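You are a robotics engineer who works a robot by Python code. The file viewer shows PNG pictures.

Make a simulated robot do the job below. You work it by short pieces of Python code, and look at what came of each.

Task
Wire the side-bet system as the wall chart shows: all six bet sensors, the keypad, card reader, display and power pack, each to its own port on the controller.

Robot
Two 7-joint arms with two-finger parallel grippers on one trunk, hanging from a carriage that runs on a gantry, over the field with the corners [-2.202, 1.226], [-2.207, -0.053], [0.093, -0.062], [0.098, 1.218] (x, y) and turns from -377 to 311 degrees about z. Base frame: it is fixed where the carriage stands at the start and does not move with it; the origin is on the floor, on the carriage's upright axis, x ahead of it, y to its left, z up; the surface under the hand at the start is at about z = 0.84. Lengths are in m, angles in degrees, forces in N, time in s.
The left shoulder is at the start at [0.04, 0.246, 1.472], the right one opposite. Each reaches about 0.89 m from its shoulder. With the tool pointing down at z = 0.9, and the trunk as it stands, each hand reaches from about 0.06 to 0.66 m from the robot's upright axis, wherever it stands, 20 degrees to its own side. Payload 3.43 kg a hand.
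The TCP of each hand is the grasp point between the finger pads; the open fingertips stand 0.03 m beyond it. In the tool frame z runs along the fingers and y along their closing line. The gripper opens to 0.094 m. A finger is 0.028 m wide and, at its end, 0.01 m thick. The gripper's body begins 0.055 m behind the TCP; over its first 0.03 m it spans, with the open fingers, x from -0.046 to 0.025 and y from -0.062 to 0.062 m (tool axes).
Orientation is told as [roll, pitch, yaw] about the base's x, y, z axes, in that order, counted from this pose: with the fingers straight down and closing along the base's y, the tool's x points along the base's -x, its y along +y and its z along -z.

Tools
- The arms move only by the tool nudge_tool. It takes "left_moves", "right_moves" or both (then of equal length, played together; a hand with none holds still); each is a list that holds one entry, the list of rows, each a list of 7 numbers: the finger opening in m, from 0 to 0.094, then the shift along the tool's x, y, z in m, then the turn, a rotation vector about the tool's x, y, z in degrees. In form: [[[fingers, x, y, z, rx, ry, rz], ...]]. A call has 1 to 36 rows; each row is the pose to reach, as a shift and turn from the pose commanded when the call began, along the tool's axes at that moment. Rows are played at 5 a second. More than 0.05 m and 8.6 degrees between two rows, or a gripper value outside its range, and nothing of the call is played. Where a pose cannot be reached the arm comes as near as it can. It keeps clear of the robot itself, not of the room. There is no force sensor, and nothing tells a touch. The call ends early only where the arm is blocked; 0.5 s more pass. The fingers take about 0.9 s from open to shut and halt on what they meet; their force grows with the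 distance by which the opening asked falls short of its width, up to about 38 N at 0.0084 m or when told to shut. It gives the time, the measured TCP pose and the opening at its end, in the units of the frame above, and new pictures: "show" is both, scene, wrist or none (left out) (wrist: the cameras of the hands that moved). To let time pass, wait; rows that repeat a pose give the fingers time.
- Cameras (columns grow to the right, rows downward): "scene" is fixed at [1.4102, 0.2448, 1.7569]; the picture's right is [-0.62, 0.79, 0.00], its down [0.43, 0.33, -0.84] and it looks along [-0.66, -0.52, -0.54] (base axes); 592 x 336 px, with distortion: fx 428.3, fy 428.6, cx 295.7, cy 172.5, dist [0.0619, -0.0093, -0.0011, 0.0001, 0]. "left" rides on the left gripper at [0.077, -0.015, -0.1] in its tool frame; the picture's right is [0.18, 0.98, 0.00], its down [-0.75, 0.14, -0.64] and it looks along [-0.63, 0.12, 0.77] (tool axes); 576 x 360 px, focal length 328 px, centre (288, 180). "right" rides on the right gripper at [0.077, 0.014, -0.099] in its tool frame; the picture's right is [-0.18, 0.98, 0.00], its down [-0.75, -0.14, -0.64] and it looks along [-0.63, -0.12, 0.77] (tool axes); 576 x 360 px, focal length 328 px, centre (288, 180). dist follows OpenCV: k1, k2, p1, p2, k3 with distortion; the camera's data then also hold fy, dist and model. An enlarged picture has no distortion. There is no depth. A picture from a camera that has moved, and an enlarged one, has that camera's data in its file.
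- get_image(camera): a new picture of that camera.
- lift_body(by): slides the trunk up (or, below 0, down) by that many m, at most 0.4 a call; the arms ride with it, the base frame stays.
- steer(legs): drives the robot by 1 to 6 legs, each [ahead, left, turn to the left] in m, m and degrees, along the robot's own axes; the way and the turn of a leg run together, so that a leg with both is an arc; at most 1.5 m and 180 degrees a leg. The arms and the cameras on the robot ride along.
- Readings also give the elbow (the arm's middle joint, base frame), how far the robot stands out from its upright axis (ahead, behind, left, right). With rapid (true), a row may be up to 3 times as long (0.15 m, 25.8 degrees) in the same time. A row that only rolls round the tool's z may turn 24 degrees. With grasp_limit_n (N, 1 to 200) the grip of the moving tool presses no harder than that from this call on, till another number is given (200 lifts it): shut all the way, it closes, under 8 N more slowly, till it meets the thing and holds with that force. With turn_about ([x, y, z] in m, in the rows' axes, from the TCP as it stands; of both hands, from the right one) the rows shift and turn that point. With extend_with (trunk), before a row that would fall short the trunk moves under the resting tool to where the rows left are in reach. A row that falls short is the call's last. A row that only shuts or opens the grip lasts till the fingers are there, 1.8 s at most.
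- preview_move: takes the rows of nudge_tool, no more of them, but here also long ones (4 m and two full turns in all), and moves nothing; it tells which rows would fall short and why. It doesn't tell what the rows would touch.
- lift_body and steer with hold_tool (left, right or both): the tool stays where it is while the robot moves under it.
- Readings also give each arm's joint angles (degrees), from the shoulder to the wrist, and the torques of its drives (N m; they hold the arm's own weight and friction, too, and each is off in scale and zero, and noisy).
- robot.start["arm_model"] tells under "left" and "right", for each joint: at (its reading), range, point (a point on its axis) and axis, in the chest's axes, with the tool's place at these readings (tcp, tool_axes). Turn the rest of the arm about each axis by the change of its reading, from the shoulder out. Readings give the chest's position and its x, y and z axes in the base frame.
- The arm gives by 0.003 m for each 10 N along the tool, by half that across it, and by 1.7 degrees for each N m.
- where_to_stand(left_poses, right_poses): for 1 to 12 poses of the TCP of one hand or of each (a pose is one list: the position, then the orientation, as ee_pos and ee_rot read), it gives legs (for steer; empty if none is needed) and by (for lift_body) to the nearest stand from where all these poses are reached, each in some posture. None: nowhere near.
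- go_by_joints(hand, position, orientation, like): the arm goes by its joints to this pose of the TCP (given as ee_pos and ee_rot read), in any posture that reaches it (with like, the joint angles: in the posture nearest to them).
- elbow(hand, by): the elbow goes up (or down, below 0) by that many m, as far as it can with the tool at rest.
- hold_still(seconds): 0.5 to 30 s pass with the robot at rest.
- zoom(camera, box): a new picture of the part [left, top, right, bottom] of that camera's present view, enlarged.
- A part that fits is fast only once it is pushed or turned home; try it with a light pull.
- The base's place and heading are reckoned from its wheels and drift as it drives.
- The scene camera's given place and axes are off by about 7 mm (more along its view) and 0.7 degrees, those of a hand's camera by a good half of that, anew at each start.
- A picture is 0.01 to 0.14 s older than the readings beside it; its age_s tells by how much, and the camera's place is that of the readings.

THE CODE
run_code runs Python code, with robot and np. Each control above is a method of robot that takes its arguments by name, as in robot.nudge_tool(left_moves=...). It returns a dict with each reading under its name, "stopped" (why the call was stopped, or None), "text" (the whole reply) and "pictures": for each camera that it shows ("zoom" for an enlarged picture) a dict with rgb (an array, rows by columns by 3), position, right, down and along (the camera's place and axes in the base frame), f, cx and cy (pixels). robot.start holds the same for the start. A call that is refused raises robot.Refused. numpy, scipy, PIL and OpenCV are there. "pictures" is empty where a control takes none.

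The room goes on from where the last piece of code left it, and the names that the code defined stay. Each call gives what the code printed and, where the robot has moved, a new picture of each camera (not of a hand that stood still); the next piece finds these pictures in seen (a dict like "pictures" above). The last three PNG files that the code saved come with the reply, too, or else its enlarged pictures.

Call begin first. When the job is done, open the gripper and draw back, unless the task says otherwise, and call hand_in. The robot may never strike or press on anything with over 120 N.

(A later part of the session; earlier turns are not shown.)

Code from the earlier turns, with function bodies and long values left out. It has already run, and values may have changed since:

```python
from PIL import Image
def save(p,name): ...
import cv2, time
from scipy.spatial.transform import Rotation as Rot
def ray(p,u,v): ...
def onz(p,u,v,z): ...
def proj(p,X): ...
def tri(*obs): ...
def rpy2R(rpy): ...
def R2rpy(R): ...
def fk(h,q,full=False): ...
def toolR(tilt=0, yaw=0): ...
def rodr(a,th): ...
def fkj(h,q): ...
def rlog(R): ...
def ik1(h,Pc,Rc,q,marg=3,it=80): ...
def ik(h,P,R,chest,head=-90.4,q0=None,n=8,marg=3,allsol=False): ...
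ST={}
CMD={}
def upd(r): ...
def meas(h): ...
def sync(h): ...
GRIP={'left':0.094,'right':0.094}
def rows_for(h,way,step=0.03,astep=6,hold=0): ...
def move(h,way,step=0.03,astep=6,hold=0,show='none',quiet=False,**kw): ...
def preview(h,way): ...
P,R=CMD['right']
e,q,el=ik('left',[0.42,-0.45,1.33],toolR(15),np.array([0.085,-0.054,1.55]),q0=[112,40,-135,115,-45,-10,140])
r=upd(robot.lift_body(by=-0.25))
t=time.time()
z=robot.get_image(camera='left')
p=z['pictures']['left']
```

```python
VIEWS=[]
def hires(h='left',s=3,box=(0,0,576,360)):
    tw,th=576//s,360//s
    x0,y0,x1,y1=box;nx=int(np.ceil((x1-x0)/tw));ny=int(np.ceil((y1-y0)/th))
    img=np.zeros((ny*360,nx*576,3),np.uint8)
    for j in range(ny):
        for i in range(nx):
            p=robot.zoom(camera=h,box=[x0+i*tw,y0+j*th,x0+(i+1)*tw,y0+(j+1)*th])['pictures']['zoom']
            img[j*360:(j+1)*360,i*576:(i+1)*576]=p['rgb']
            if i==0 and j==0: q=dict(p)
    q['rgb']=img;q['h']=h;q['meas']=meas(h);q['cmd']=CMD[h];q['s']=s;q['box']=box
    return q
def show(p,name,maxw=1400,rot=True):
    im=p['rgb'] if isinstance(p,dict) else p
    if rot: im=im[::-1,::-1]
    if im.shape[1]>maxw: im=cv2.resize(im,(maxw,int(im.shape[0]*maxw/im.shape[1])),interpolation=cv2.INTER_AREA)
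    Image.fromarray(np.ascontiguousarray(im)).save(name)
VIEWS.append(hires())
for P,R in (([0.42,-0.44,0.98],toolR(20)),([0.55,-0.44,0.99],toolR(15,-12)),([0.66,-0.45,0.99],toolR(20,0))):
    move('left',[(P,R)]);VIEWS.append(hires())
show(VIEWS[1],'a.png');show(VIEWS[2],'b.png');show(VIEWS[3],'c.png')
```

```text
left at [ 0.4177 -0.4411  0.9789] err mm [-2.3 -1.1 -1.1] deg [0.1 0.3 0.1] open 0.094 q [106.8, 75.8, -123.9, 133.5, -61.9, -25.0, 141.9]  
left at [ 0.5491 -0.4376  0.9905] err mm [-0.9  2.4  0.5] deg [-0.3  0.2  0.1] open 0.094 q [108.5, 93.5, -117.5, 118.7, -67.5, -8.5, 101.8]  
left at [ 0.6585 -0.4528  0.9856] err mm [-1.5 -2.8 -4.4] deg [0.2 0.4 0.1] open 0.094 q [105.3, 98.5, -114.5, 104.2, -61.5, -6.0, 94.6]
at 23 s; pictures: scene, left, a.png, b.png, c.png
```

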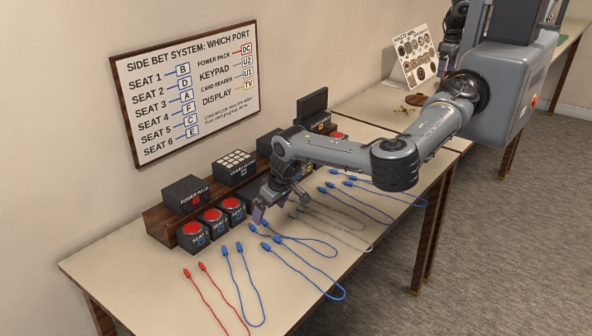

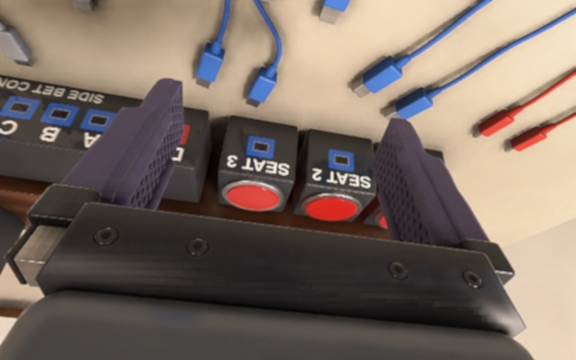

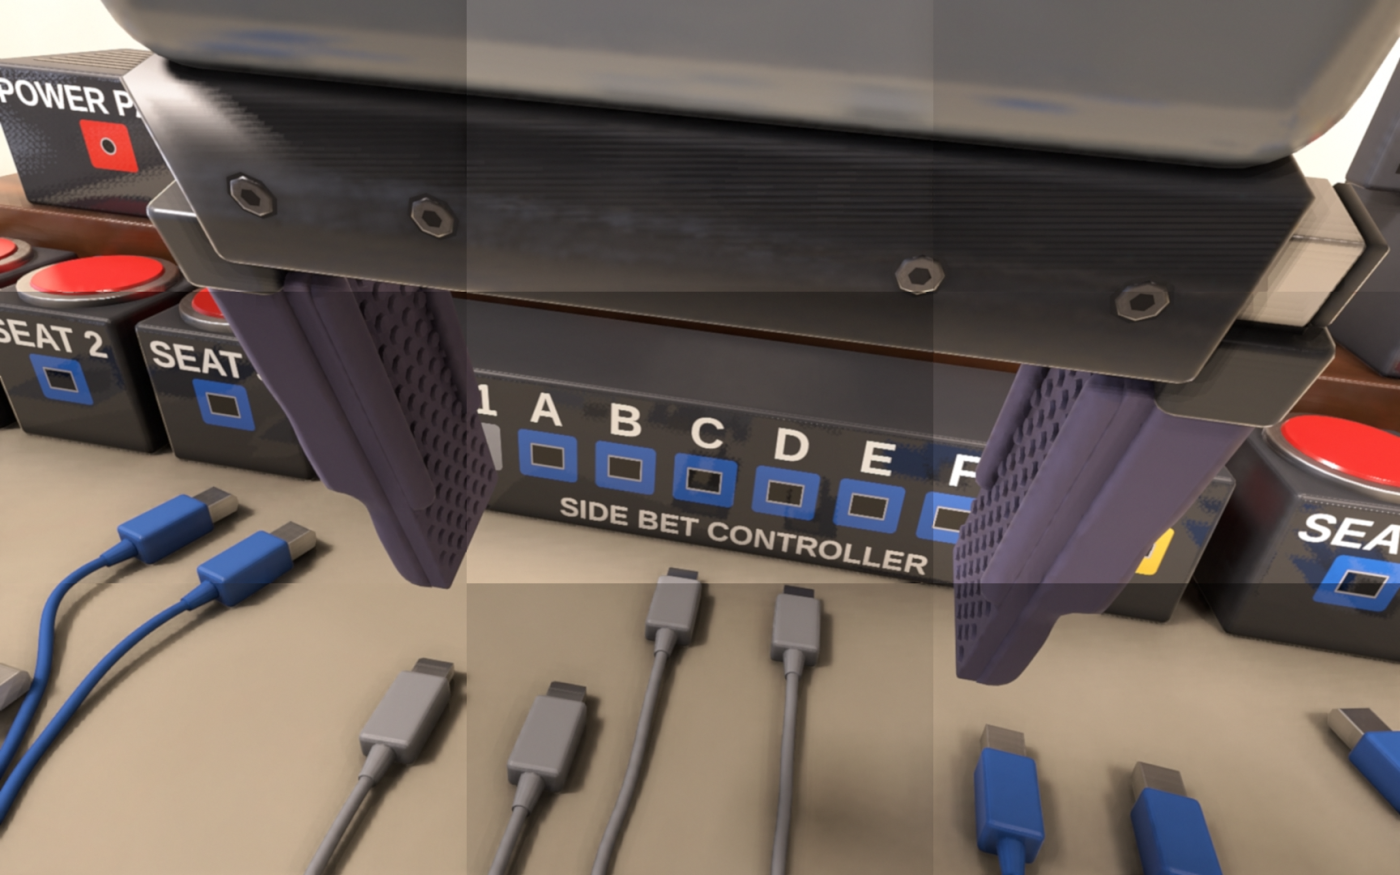

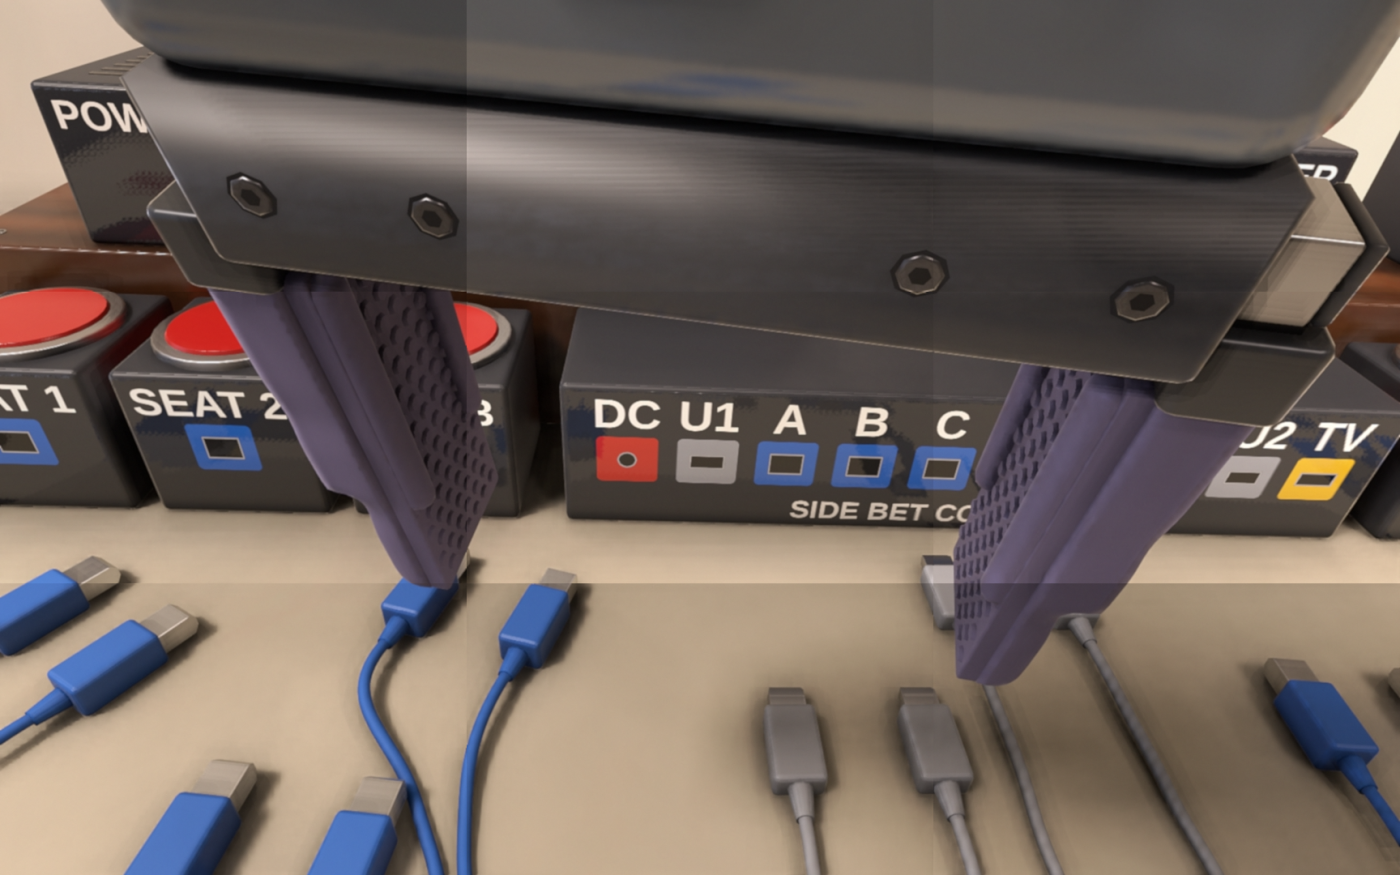

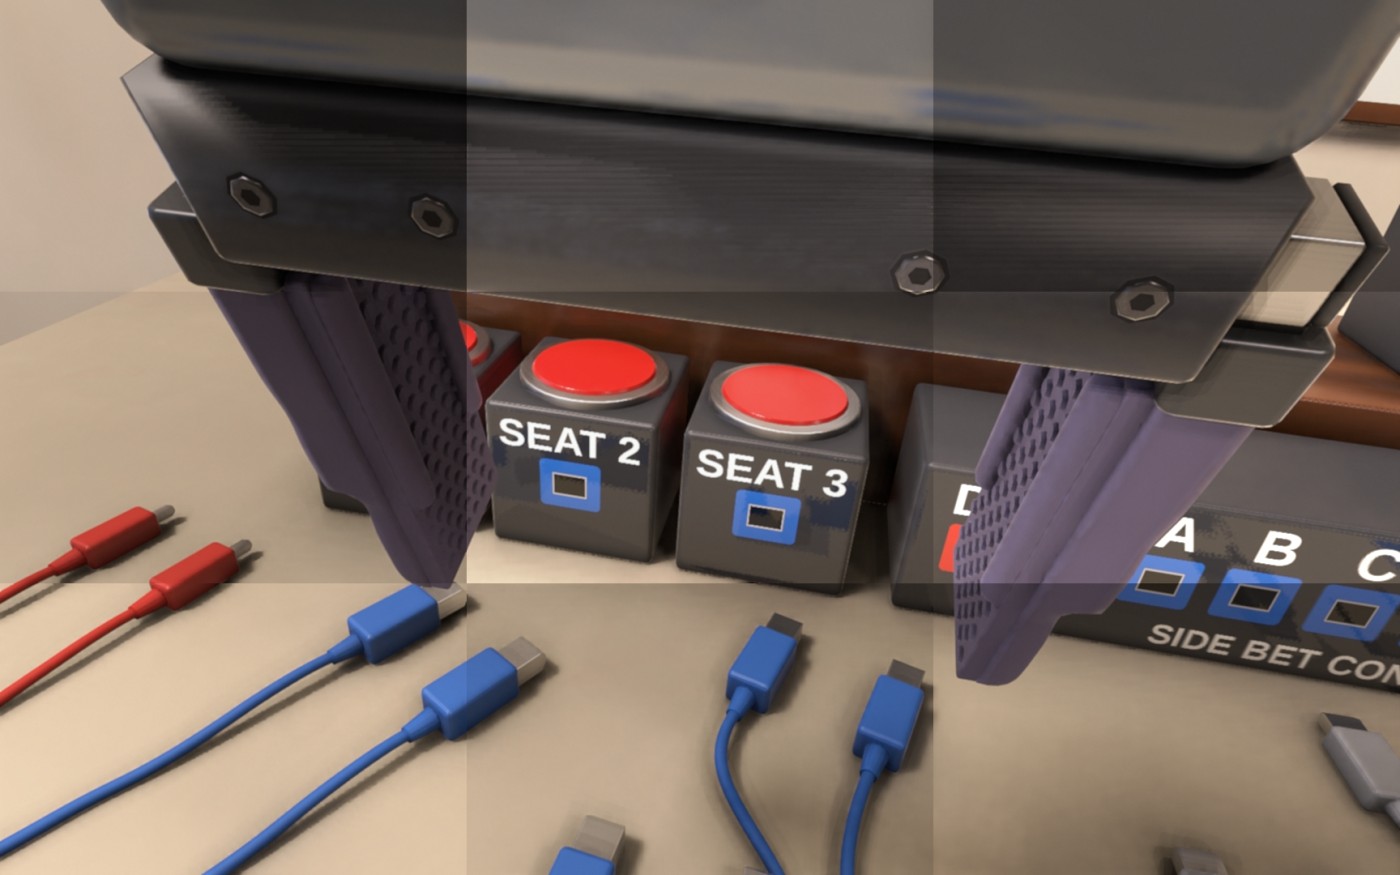

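```python
def err(h='left'):
    Pm,Rm=meas(h);P,R=CMD[h];print('err',((Pm-P)*1000).round(1),np.degrees(rlog(Rm@R.T)).round(2),'chest',ST['chest position'],'clock',ST['clock'])
err()
upd(robot.hold_still(seconds=1));err()
upd(robot.hold_still(seconds=1));err()
P,R=CMD['left']
for d in ([0,0,0],[0.002,0,0],[0,0,0],[0,0,0.003],[0,0,0],[0,0.01,0],[0,0,0]):
    move('left',[(P+d,R)],hold=2,quiet=True);err()
```

```text
err [-1.5 -2.8 -4.4] [0.2  0.38 0.06] chest [0.0841, -0.0539, 1.2993] clock 23.0
err [-1.7 -2.6 -4.5] [0.2  0.38 0.06] chest [0.0841, -0.0538, 1.2993] clock 24.0
err [-1.7 -2.6 -4.5] [0.2  0.38 0.06] chest [0.0841, -0.0538, 1.2993] clock 25.0
err [-1.7 -2.6 -4.5] [0.2  0.38 0.06] chest [0.0841, -0.0538, 1.2993] clock 25.6
err [-0.4 -1.5 -4.7] [0.2  0.38 0.06] chest [0.0841, -0.0539, 1.2993] clock 26.3
err [ 0.4 -1.4 -3.5] [0.1  0.19 0.33] chest [0.0841, -0.0538, 1.2993] clock 27.0
err [ 0.5 -2.  -4.3] [0.2  0.38 0.16] chest [0.0841, -0.0538, 1.2993] clock 27.7
err [-0.1 -1.2 -2.6] [0.1  0.38 0.16] chest [0.0841, -0.0538, 1.2993] clock 28.4
err [-0.5 -0.6 -2.2] [0.1  0.38 0.16] chest [0.0841, -0.0539, 1.2993] clock 29.2
err [-1.3 -0.6 -3.4] [0.1  0.38 0.06] chest [0.0841, -0.0539, 1.2993] clock 30.0
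at 30 s; pictures: scene
```

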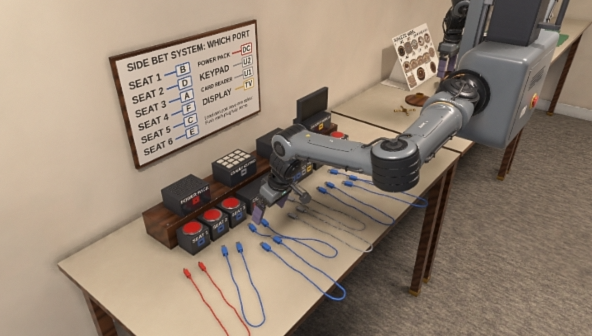

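```python
def blend(h='left',k=0.6):
    Pm,Rm=meas(h);P,R=CMD[h]
    CMD[h]=(P+k*(Pm-P),Rot.from_rotvec(k*rlog(Rm@R.T)).as_matrix()@R)
blend(k=0.8)
for P,R in (([0.74,-0.47,1.0],toolR(20,10)),([0.72,-0.52,1.05],toolR(25,0)),([0.72,-0.40,1.03],toolR(0,15)),([0.55,-0.52,1.05],toolR(25,8))):
    move('left',[(P,R)],hold=1);blend();VIEWS.append(hires())
show(VIEWS[4],'a.png',1100);show(VIEWS[5],'b.png',1100);show(VIEWS[6],'c.png',1100)
```

```text
left at [ 0.7396 -0.4732  1.0015] err mm [-0.4 -3.2  1.5] deg [ 0.1 -0.1 -0.1] open 0.094 q [103.1, 94.0, -110.3, 88.3, -62.9, -2.3, 94.2]  
left at [ 0.7224 -0.52    1.0497] err mm [ 2.4  0.  -0.3] deg [ 0.2 -0.1  0. ] open 0.094 q [104.7, 90.5, -105.7, 86.5, -64.1, 1.3, 86.7]  
left at [ 0.7201 -0.3974  1.0307] err mm [0.1 2.6 0.7] deg [ 0.  -0.1  0.1] open 0.094 q [-2.4, 107.7, -19.0, 93.1, -67.6, 16.6, 109.2]  
left at [ 0.5491 -0.5186  1.0495] err mm [-0.9  1.4 -0.5] deg [ 0.1  0.1 -0.1] open 0.094 q [-22.6, 106.4, 9.8, 116.8, -52.2, -8.9, 130.5]
at 39 s; pictures: scene, left, a.png, b.png, c.png
```

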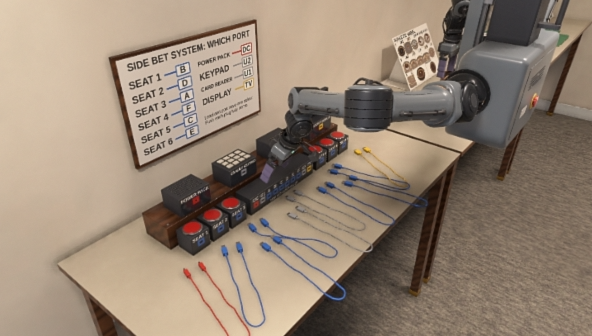

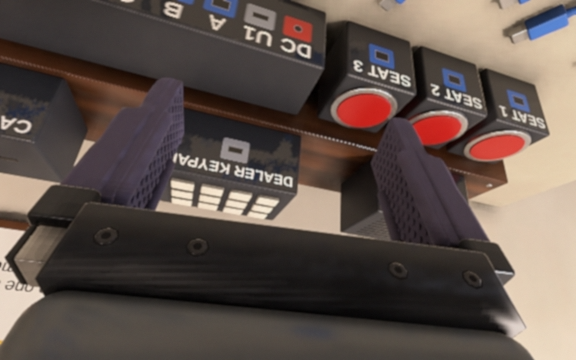

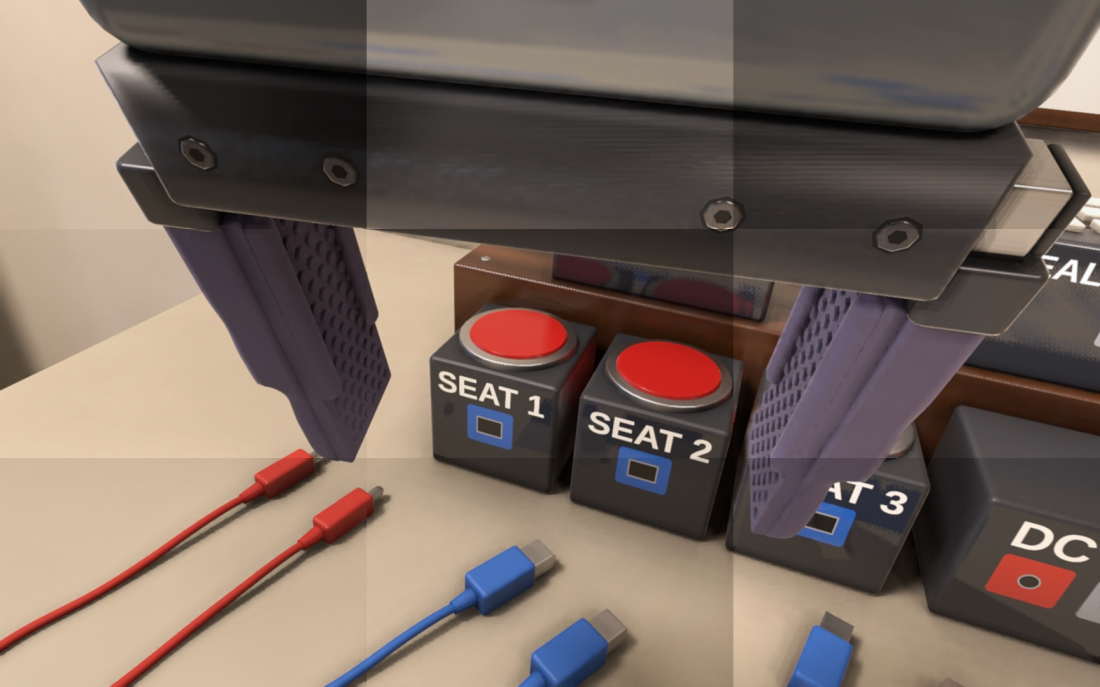

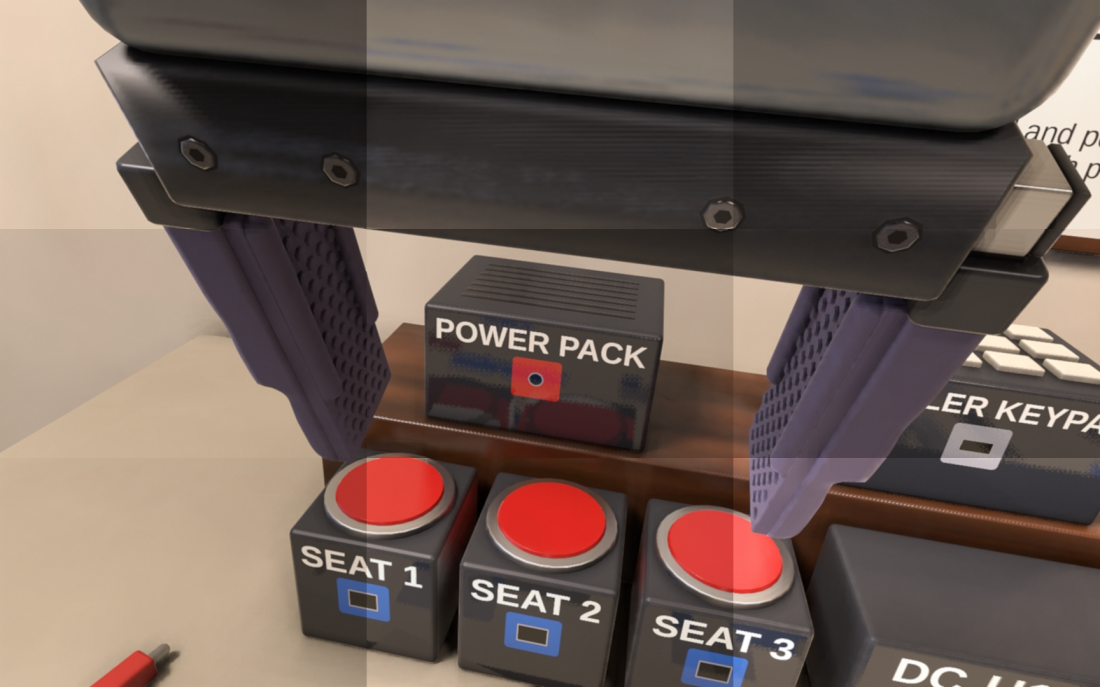

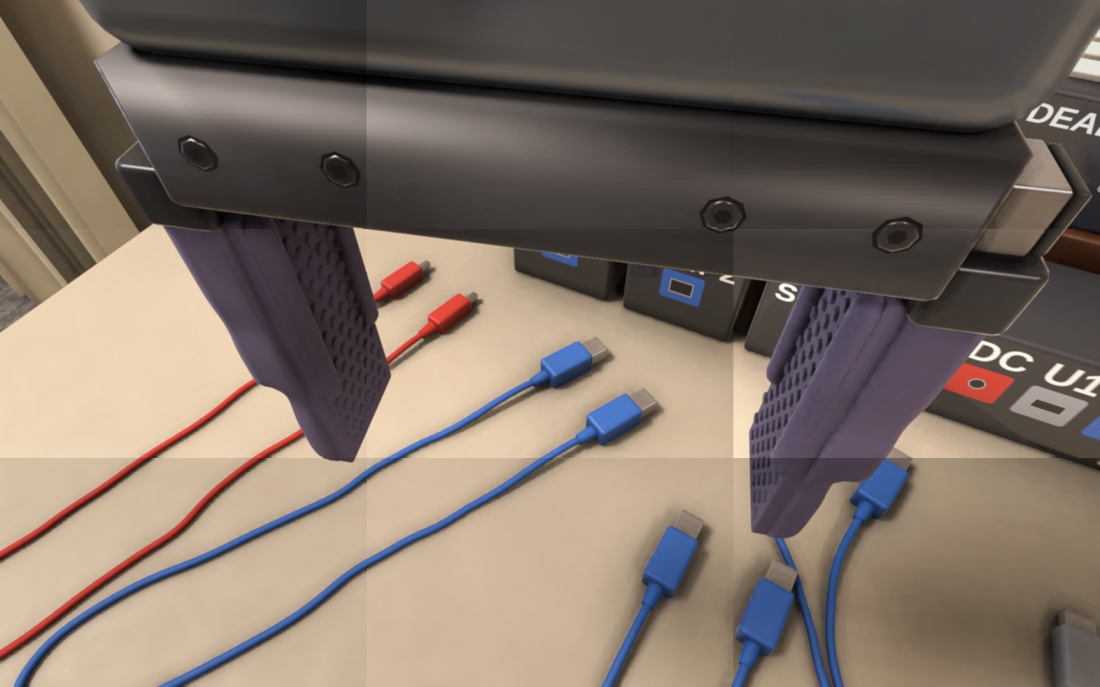

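```python
for P,R in (([0.55,-0.38,1.02],toolR(0,0)),([0.40,-0.38,1.02],toolR(0,-10)),([0.36,-0.52,1.05],toolR(25,-5)),([0.31,-0.46,1.0],toolR(20,-20))):
    move('left',[(P,R)],hold=1);blend();VIEWS.append(hires())
show(VIEWS[9],'a.png',1100);show(VIEWS[10],'b.png',1100);show(VIEWS[11],'c.png',1100)
```

```text
left at [ 0.5501 -0.3803  1.0186] err mm [ 0.1 -0.3 -1.4] deg [-0.5 -0.   0.1] open 0.094 q [-1.5, 104.6, -11.7, 123.8, -70.5, 4.7, 123.8]  
left at [ 0.3983 -0.3816  1.0205] err mm [-1.7 -1.6  0.5] deg [ 0.1 -0.   0.1] open 0.094 q [-39.1, 125.4, 23.6, 137.3, -56.6, 3.8, 148.0]  
left at [ 0.3608 -0.5211  1.0505] err mm [ 0.8 -1.1  0.5] deg [-0.1 -0.1 -0.3] open 0.094 q [-44.8, 131.0, 31.3, 128.5, -45.1, -13.0, 152.1]  
left at [ 0.3112 -0.4592  1.0026] err mm [1.2 0.8 2.6] deg [-0.2  0.1 -0. ] open 0.094 q [-52.2, 135.1, 31.7, 134.6, -40.0, -16.8, 144.8]
at 46 s; pictures: scene, left, a.png, b.png, c.png
```

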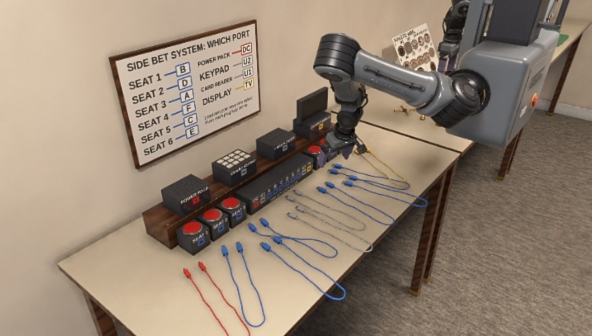

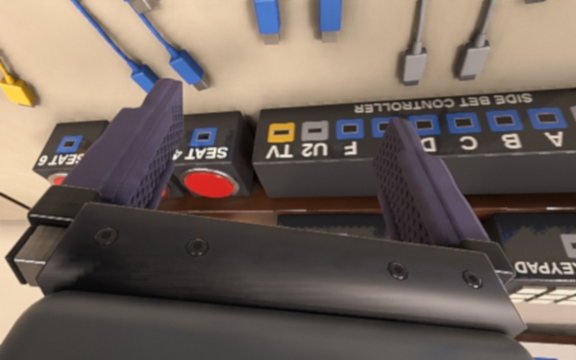

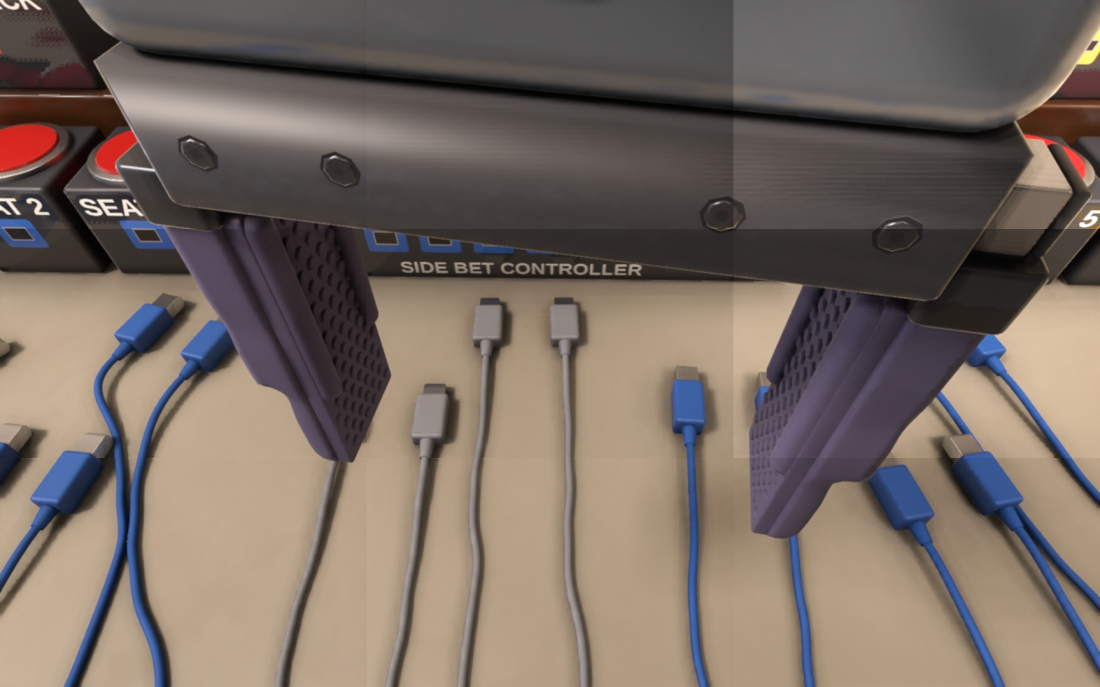

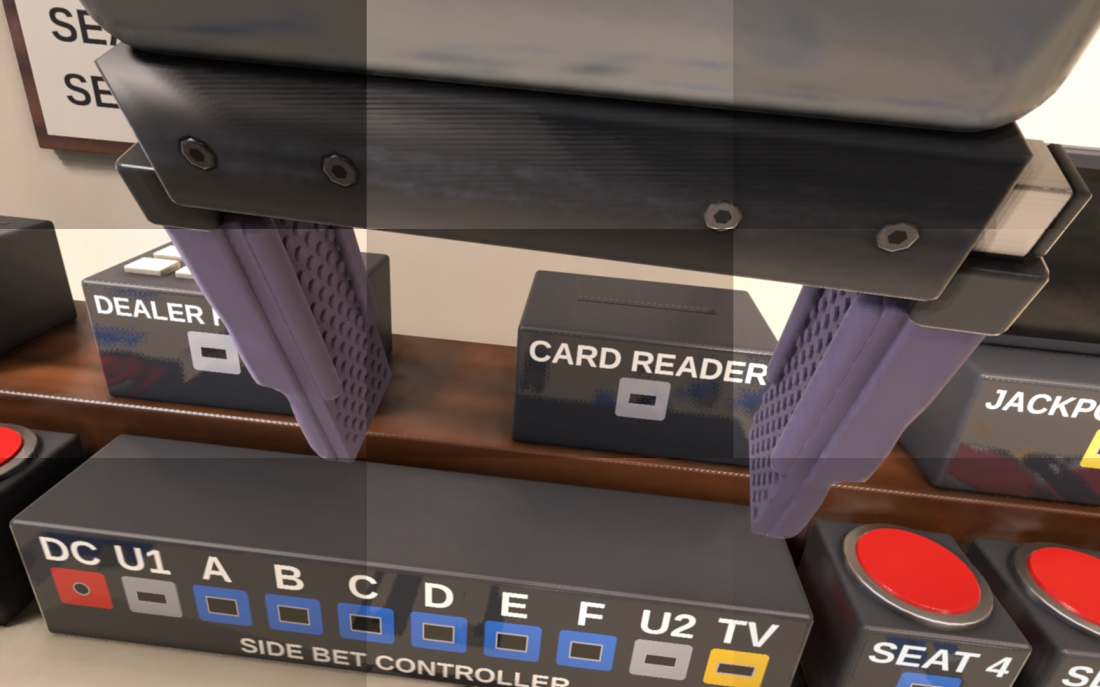

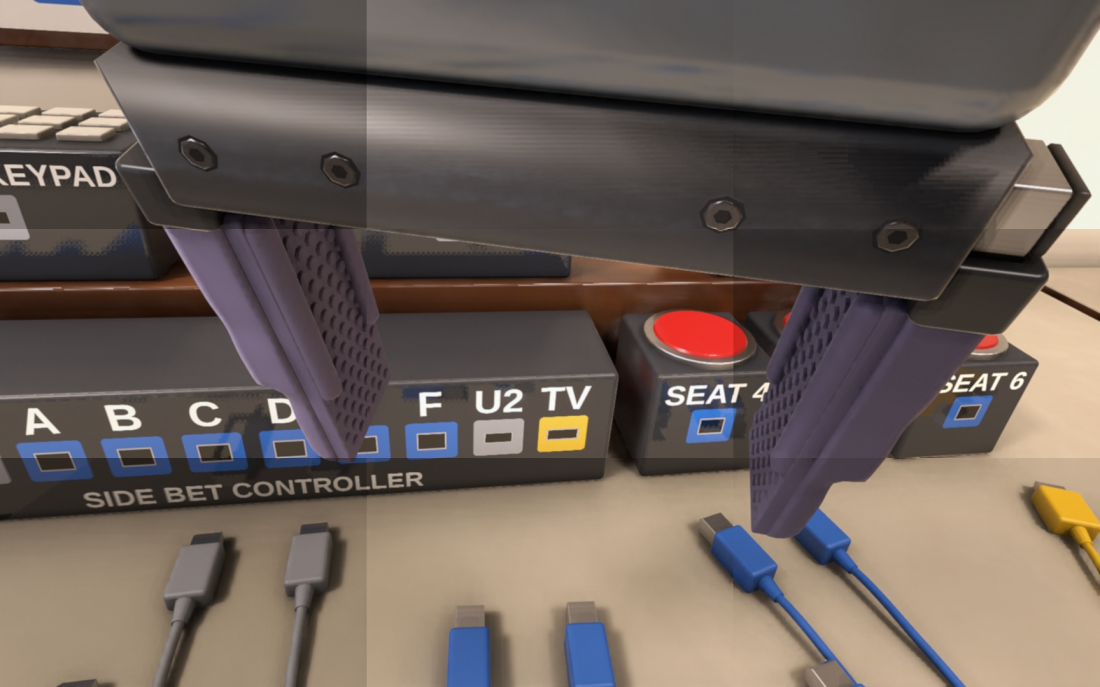

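```python
import pickle
pickle.dump(VIEWS,open('views.pkl','wb'))
def D(i,u,v,w=1100):
    p=VIEWS[i] if isinstance(i,int) else i
    H,W=p['rgb'].shape[:2];k=W/w
    return (p,W-u*k,H-v*k)
print('DC',tri(D(2,627,459,1400),D(4,1029,581),D(10,81,589),D(6,977,384)))
print('A',tri(D(2,785,464,1400),D(1,547,455,1400),D(10,221,606),D(11,55,461)))
print('TV',tri(D(2,1316,479,1400),D(10,736,668),D(11,562,433)))
print('S1',tri(D(4,489,427),D(5,363,600)))
print('S2',tri(D(4,642,471),D(5,532,634),D(3,570,485,1400)))
print('S3',tri(D(5,714,672),D(3,765,517,1400),D(1,224,404,1400)))
print('S4',tri(D(11,710,426),D(1,1361,583,1400)))
print('PP',tri(D(5,536,379),D(1,108,146,1400)))
print('KP',tri(D(5,976,446),D(10,214,352)))
print('CR',onz(*D(10,642,399),0.95))
```

```text
DC (array([ 0.56934662, -0.60241457,  0.86709183]), [0.0024, 0.0013, 0.002, 0.0021])
A (array([ 0.50230354, -0.60109508,  0.86877631]), [0.002, 0.0005, 0.002, 0.0012])
TV (array([ 0.27054405, -0.60175539,  0.86725734]), [0.002, 0.002, 0.0004])
S1 (array([ 0.81011736, -0.60133056,  0.86993864]), [0.0007, 0.0007])
S2 (array([ 0.73141069, -0.60501957,  0.86549866]), [0.0009, 0.0008, 0.0007])
S3 (array([ 0.65047409, -0.60234421,  0.86744225]), [0.0005, 0.0011, 0.0007])
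S4 (array([ 0.18793346, -0.60382973,  0.86512404]), [0.0005, 0.0005])
PP (array([ 0.74963185, -0.68253381,  0.95270277]), [0.0002, 0.0002])
KP (array([ 0.54043372, -0.68255455,  0.95364634]), [0.0011, 0.0011])
CR [ 0.31963341 -0.68915894  0.95      ]
at 46 s; pictures: none, as the robot has not moved
```

```python
def camR(p): 
    M=np.array([p['right'],p['down'],p['along']]).T
    U,_,Vt=np.linalg.svd(M);return U@Vt
HE=dict(left=(np.zeros(3),np.zeros(3)),right=(np.zeros(3),np.zeros(3)))   # correction in camera frame: rotvec, shift
def cam(p):
    if 'C' in p: return p['C'],p['Rc']
    R=camR(p);rv,t=HE[p['h']]
    return np.array(p['position'])+R@t,R@cv2.Rodrigues(rv)[0]
def pj(p,X,c=None):
    C,R=c or cam(p);Y=(np.asarray(X)-C)@R
    return np.stack([p['cx']+p['f']*Y[...,0]/Y[...,2],p['cy']+p['f']*Y[...,1]/Y[...,2]],-1)
def ry(p,u,v):
    C,R=cam(p);d=R@np.array([(u-p['cx'])/p['f'],(v-p['cy'])/p['f'],1]);return C,d/np.linalg.norm(d)
def hit(p,u,v,ax,val):
    o,d=ry(p,u,v);return o+d*(val-o[ax])/d[ax]
def tri2(*obs):
    A=np.zeros((3,3));b=np.zeros(3);rs=[]
    for p,u,v in obs:
        o,d=ry(p,u,v);M=np.eye(3)-np.outer(d,d);A+=M;b+=M@o;rs.append((o,M))
    X=np.linalg.solve(A,b)
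    return X,[round(1000*float(np.linalg.norm(M@(X-o))),2) for o,M in rs]
def rect(p,O,eu,ev,w,h,res,img=None):
    nu,nv=int(round(w/res)),int(round(h/res))
    a=(np.arange(nu)+.5-nu/2)*res;b=(np.arange(nv)+.5-nv/2)*res
    X=np.array(O)+a[None,:,None]*np.array(eu)+b[:,None,None]*np.array(ev)
    uv=(pj(p,X)-.5).astype(np.float32)
    return cv2.remap(p['rgb'] if img is None else img,uv[...,0],uv[...,1],cv2.INTER_LINEAR,borderValue=0)
EU=np.array([-1.,0,0]);EV=np.array([0,0,-1.])
PORT={n:np.array([0.5693-i*0.0332,-0.602,0.8673]) for i,n in enumerate('DC U1 A B C D E F U2 TV'.split())}
PORT.update(S1=np.array([0.810,-0.602,0.8673]),S2=np.array([0.731,-0.602,0.8673]),S3=np.array([0.6505,-0.602,0.8673]),S4=np.array([0.188,-0.602,0.8673]),S5=np.array([0.108,-0.602,0.8673]),S6=np.array([0.028,-0.602,0.8673]),PP=np.array([0.7496,-0.6825,0.953]),KP=np.array([0.5404,-0.6825,0.953]),CR=np.array([0.321,-0.6825,0.953]),DP=np.array([0.11,-0.6825,0.953]))
rows=[]
for p in VIEWS:
    rows.append(np.hstack([rect(p,PORT[n],EU,EV,0.04,0.04,0.0005) for n in PORT]))
Image.fromarray(np.vstack(rows)).save('a.png')
# gripper mask (open fingers), in 576x360 coordinates
GM=np.zeros((360,576),np.uint8)
cv2.fillPoly(GM,[np.array([[0,245],[25,205],[40,182],[60,180],[120,105],[140,102],[158,74],[187,76],[187,145],[160,210],[385,232],[369,160],[388,115],[414,116],[432,150],[448,155],[485,236],[505,240],[520,275],[530,335],[560,360],[0,360]])],255)
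```

```text
at 46 s; pictures: a.png
```

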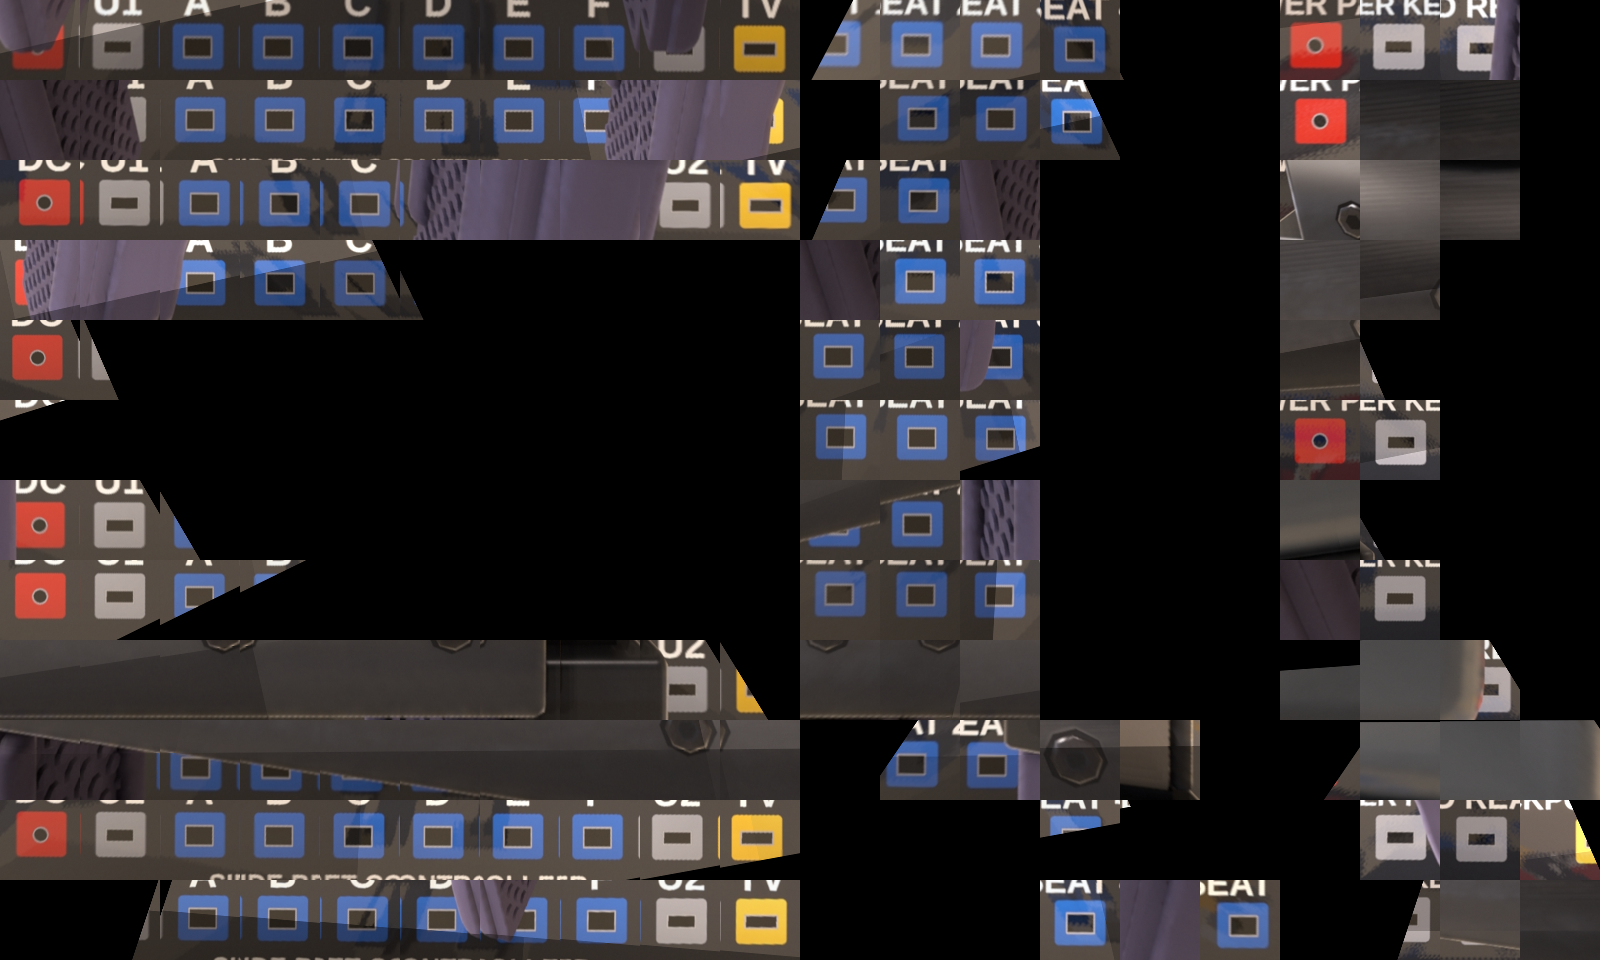

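```python
from scipy.ndimage import gaussian_filter1d
def peak(g,i0,w):
    a=max(1,int(i0-w));b=min(len(g)-1,int(i0+w));i=a+int(np.argmax(g[a:b]))
    d=g[i-1]-2*g[i]+g[i+1];return i+(0.5*(g[i-1]-g[i+1])/d if d<0 else 0),g[i]
def gmask(p):
    s=p['s'];x0,y0=p['box'][:2];H,W=p['rgb'].shape[:2]
    M=cv2.resize(GM,None,fx=s,fy=s,interpolation=cv2.INTER_NEAREST)[int(y0*s):int(y0*s)+H,int(x0*s):int(x0*s)+W]
    return 255-M
def detport(p,O,res=0.0002,usemask=True):
    im=rect(p,O,EU,EV,0.044,0.044,res).max(2).astype(np.float32);n=im.shape[0]
    w,h=0.0252/res,0.0225/res
    T=np.zeros((int(h)+24,int(w)+24),np.float32);T[12:-12,12:-12]=1
    cy,cx=np.array(T.shape)//2;T[cy-12:cy+12,cx-22:cx+22]=0.3
    m=cv2.matchTemplate(im,T,cv2.TM_CCOEFF_NORMED);_,sc,_,(x,y)=cv2.minMaxLoc(m)
    x+=T.shape[1]/2;y+=T.shape[0]/2
    if sc<0.55:return None
    if usemask:
        mk=rect(p,O,EU,EV,0.044,0.044,res,img=gmask(p))
        if mk[max(0,int(y-h/2-5)):int(y+h/2+5),max(0,int(x-w/2-5)):int(x+w/2+5)].min()<128:return None
    L=np.log(im+10)
    gx=gaussian_filter1d(L[int(y-h*.35):int(y+h*.35)].mean(0),1.5,order=1);gy=gaussian_filter1d(L[:,int(x-w*.35):int(x+w*.35)].mean(1),1.5,order=1)
    l,_=peak(gx,x-w/2,8);r_,_=peak(-gx,x+w/2,8);t,_=peak(gy,y-h/2,8);b,_=peak(-gy,y+h/2,8)
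    f=lambda a,c:np.array(O)+(a+.5-n/2)*res*EU+(c+.5-n/2)*res*EV
    return f((l+r_)/2,(t+b)/2),(r_-l)*res,(b-t)*res,sc
OBS=[]
for i,p in enumerate(VIEWS):
    s=''
    for n in PORT:
        d=detport(p,PORT[n])
        if d is None:continue
        OBS.append((i,n,pj(p,d[0])));s+=f' {n}({d[1]*1000:.1f},{d[2]*1000:.1f})'
    print(i,s)
```

```text
0  U1(25.5,23.2) A(25.7,23.4) B(25.7,23.3) C(26.0,23.3) D(25.9,23.4) E(25.9,23.4) TV(26.0,23.5) S2(25.8,23.1) S3(25.8,23.1) S4(25.9,23.3) KP(25.8,23.1)
1  A(25.3,22.7) B(25.3,22.8) C(25.6,22.9) D(25.6,22.8) E(25.4,22.7) S2(25.6,22.6) S3(25.6,22.8)
2  DC(25.7,23.1) U1(25.5,22.9) A(25.5,22.9) B(25.6,23.0) TV(26.1,23.1) S2(25.6,22.8)
3  B(25.5,22.8) S2(25.6,22.8) S3(25.6,22.8)
4  DC(25.3,22.7) S1(25.3,22.6) S2(25.3,22.7)
5  S1(25.2,22.6) S2(25.2,22.6) PP(25.5,22.7) KP(25.4,22.7)
6  U1(25.5,22.9)
7  DC(25.4,23.0) U1(25.3,22.8) S1(25.4,22.7) S2(25.4,22.8) S3(25.4,22.8) KP(25.4,22.7)
8 
9 
10  DC(25.2,22.8) U1(25.1,22.7) A(25.2,22.7) B(25.2,22.7) C(25.5,22.7) D(25.4,22.7) E(25.4,22.8) F(25.3,22.8) U2(25.4,22.8) CR(25.5,22.7)
11  A(25.2,22.7) B(25.3,22.7) C(25.6,22.8) F(25.4,22.8) U2(25.5,22.8) TV(25.6,22.9) S4(25.7,22.9) S6(26.0,23.0)
at 46 s; pictures: none, as the robot has not moved
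```

```python
from scipy.sparse import lil_matrix
sift=cv2.SIFT_create(3000,contrastThreshold=0.02)
def feats(p):
    if 'kp' not in p:
        g=cv2.cvtColor(p['rgb'],cv2.COLOR_RGB2GRAY);m=cv2.erode(gmask(p),np.ones((15,15),np.uint8))
        for x in range(576,g.shape[1],576): m[:,x-10:x+10]=0
        for y in range(360,g.shape[0],360): m[y-10:y+10]=0
        k,d=sift.detectAndCompute(g,m);p['kp']=np.array([a.pt for a in k])+.5-.25;p['des']=d;p['ksz']=np.array([a.size for a in k])
    return p['kp'],p['des']
bf=cv2.BFMatcher()
par={}
def find(a):
    while par.setdefault(a,a)!=a:a=par[a]
    return a
for i in range(len(VIEWS)):
    for j in range(i):
        k1,d1=feats(VIEWS[i]);k2,d2=feats(VIEWS[j])
        for m,n in bf.knnMatch(d1,d2,k=2):
            if m.distance<0.7*n.distance and VIEWS[i]['ksz'][m.queryIdx]<16:
                X,e=tri2((VIEWS[i],*k1[m.queryIdx]),(VIEWS[j],*k2[m.trainIdx]))
                if max(e)<3 and 0.82<X[2]<1.05 and -0.8<X[1]<-0.2: par[find((i,m.queryIdx))]=find((j,m.trainIdx))
tr={}
for a in list(par): tr.setdefault(find(a),[]).append(a)
TR=[t for t in tr.values() if len({a[0] for a in t})==len(t)]
print(len(TR),np.bincount([len(t) for t in TR]),np.bincount([a[0] for t in TR for a in t]))
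def runBA(views,obs,X0,sp=0.0006,sr=np.radians(0.08)):
    names=list(X0);idx={n:k for k,n in enumerate(names)};nv=len(views)
    vi=np.array([o[0] for o in obs]);pi=np.array([idx[o[1]] for o in obs]);uv=np.array([o[2] for o in obs]);sg=np.array([o[3] for o in obs])
    C0=np.array([p['position'] for p in views]);R0=np.array([camR(p) for p in views]);F=np.array([[p['f'],p['cx'],p['cy']] for p in views])
    T0=np.array([p['meas'][0] for p in views])
    def cams(x):
        d=x[6:6+6*nv].reshape(nv,6);dR=Rot.from_rotvec(d[:,:3]).as_matrix()
        C=C0+R0@x[3:6];C=T0+np.einsum('nij,nj->ni',dR,C-T0)+d[:,3:]
        return C,dR@R0@Rot.from_rotvec(x[:3]).as_matrix(),d
    def f(x):
        C,R,d=cams(x);X=x[6+6*nv:].reshape(-1,3)
        Y=np.einsum('ni,nij->nj',X[pi]-C[vi],R[vi]);r=(F[vi,1:]+F[vi,:1]*Y[:,:2]/Y[:,2:]-uv)/sg[:,None]
        n2=(r**2).sum(1,keepdims=True)+1e-12;r=r*np.sqrt(4*np.log1p(n2/4)/n2)
        return np.r_[r.ravel(),(d/np.r_[[sr]*3,[sp]*3]).ravel(),x[:3]/0.008,x[3:6]/0.004]
    x=np.r_[np.zeros(6+6*nv),np.array([X0[n] for n in names]).ravel()]
    Sp=lil_matrix((2*len(obs)+6*nv+6,len(x)))
    for k in range(len(obs)):
        for c in list(range(6))+list(range(6+6*vi[k],12+6*vi[k]))+list(range(6+6*nv+3*pi[k],9+6*nv+3*pi[k])): Sp[2*k:2*k+2,c]=1
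    for k in range(6*nv):Sp[2*len(obs)+k,6+k]=1
    for k in range(6):Sp[2*len(obs)+6*nv+k,k]=1
    from scipy.optimize._numdiff import approx_derivative,group_columns
    import scipy.sparse as sp_,scipy.sparse.linalg as sl
    Sp=Sp.tocsr();g=group_columns(Sp);lam=1e-3;r=f(x)
    for it in range(60):
        J=approx_derivative(f,x,sparsity=(Sp,g),abs_step=1e-7,method='2-point');H=(J.T@J).tocsc()
        while True:
            dx=-sl.spsolve(H+lam*sp_.diags(H.diagonal()+1),J.T@r);r2=f(x+dx)
            if r2@r2<r@r or lam>1e4:break
            lam*=5
        imp=r@r-r2@r2;x=x+dx;r=r2;lam=max(lam/10,1e-10)
        if imp<1e-3:break
    C,R,d=cams(x);X=dict(zip(names,x[6+6*nv:].reshape(-1,3)))
    Hi=np.linalg.inv(H.toarray()+1e-3*np.eye(len(x)));sd=np.sqrt(np.diag(Hi))
    print('it',it,'cost',r@r,len(r),'HE rot deg',np.degrees(x[:3]).round(3),'+-',np.degrees(sd[:3]).round(3),'t mm',(x[3:6]*1000).round(2),'+-',(sd[3:6]*1000).round(2))
    return x,C,R,d,X,r[:2*len(obs)].reshape(-1,2)*sg[:,None]
obs=[(i,n,uv,0.5) for i,n,uv in OBS];X0={n:PORT[n] for n in PORT if sum(o[1]==n for o in OBS)>=2};obs=[o for o in obs if o[1] in X0]
for k,t in enumerate(TR):
    X0[k]=tri2(*[(VIEWS[i],*VIEWS[i]['kp'][j]) for i,j in t])[0]
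    obs+=[(i,k,VIEWS[i]['kp'][j],1.0) for i,j in t]
x,C,R,d,X,res=runBA(VIEWS,obs,X0)
print(np.c_[np.degrees(d[:,:3]),d[:,3:]*1000].round(2))
print('median res',np.median(np.linalg.norm(res,axis=1)))
for n in PORT:
    if n in X:print(n,X[n].round(4))
```

```text
1056 [  0   0 713 208  78  32  13   9   3] [428 340 223 181 175 172  53 244  70 176 338 287]
it 51 cost 2880.3296293594913 5564 HE rot deg [-0.355 -0.141 -0.065] +- [0.064 0.054 0.065] t mm [ 1.7   2.78 -7.59] +- [1.24 1.05 1.  ]
[[-0.04 -0.    0.01 -0.11 -0.36  0.86]
 [ 0.02 -0.07  0.04 -0.15  0.24  0.11]
 [ 0.02 -0.02  0.03  1.12 -0.67  0.14]
 [-0.09 -0.01 -0.02 -0.17 -0.69  0.67]
 [ 0.03 -0.02 -0.01 -0.25  0.59  0.03]
 [-0.01  0.01 -0.    0.49 -0.01  1.01]
 [ 0.06  0.02 -0.06 -0.84 -0.01 -0.84]
 [ 0.04  0.05 -0.01  0.53 -0.25 -0.68]
 [-0.    0.02  0.04  0.18  0.56  0.02]
 [ 0.07  0.08 -0.06 -0.37 -0.62 -0.33]
 [-0.02 -0.01  0.04 -0.78  0.48 -0.78]
 [-0.08  0.05  0.04  0.39  0.75 -0.21]]
median res 0.19803590243116428
DC [-357.1788 8223.4642 6084.6663]
U1 [ 0.5366 -0.5979  0.8752]
A [ 0.5037 -0.5979  0.8751]
B [ 0.4707 -0.5978  0.8751]
C [ 0.4375 -0.5977  0.875 ]
D [ 0.4045 -0.5975  0.8751]
E [ 0.3715 -0.5974  0.8751]
F [ -26.1191 4096.4721 3284.1989]
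U2 [ 694.2938 5496.0083 4409.7145]
TV [1874.4467 7236.2503 5809.7569]
S1 [-2526.6721  4852.1741  5824.3808]
S2 [ 0.7311 -0.5985  0.8756]
S3 [ 0.6511 -0.5981  0.8755]
S4 [2798.7738 3281.8414 3735.4428]
KP [ 0.5408 -0.6779  0.9602]
at 46 s; pictures: none, as the robot has not moved
```

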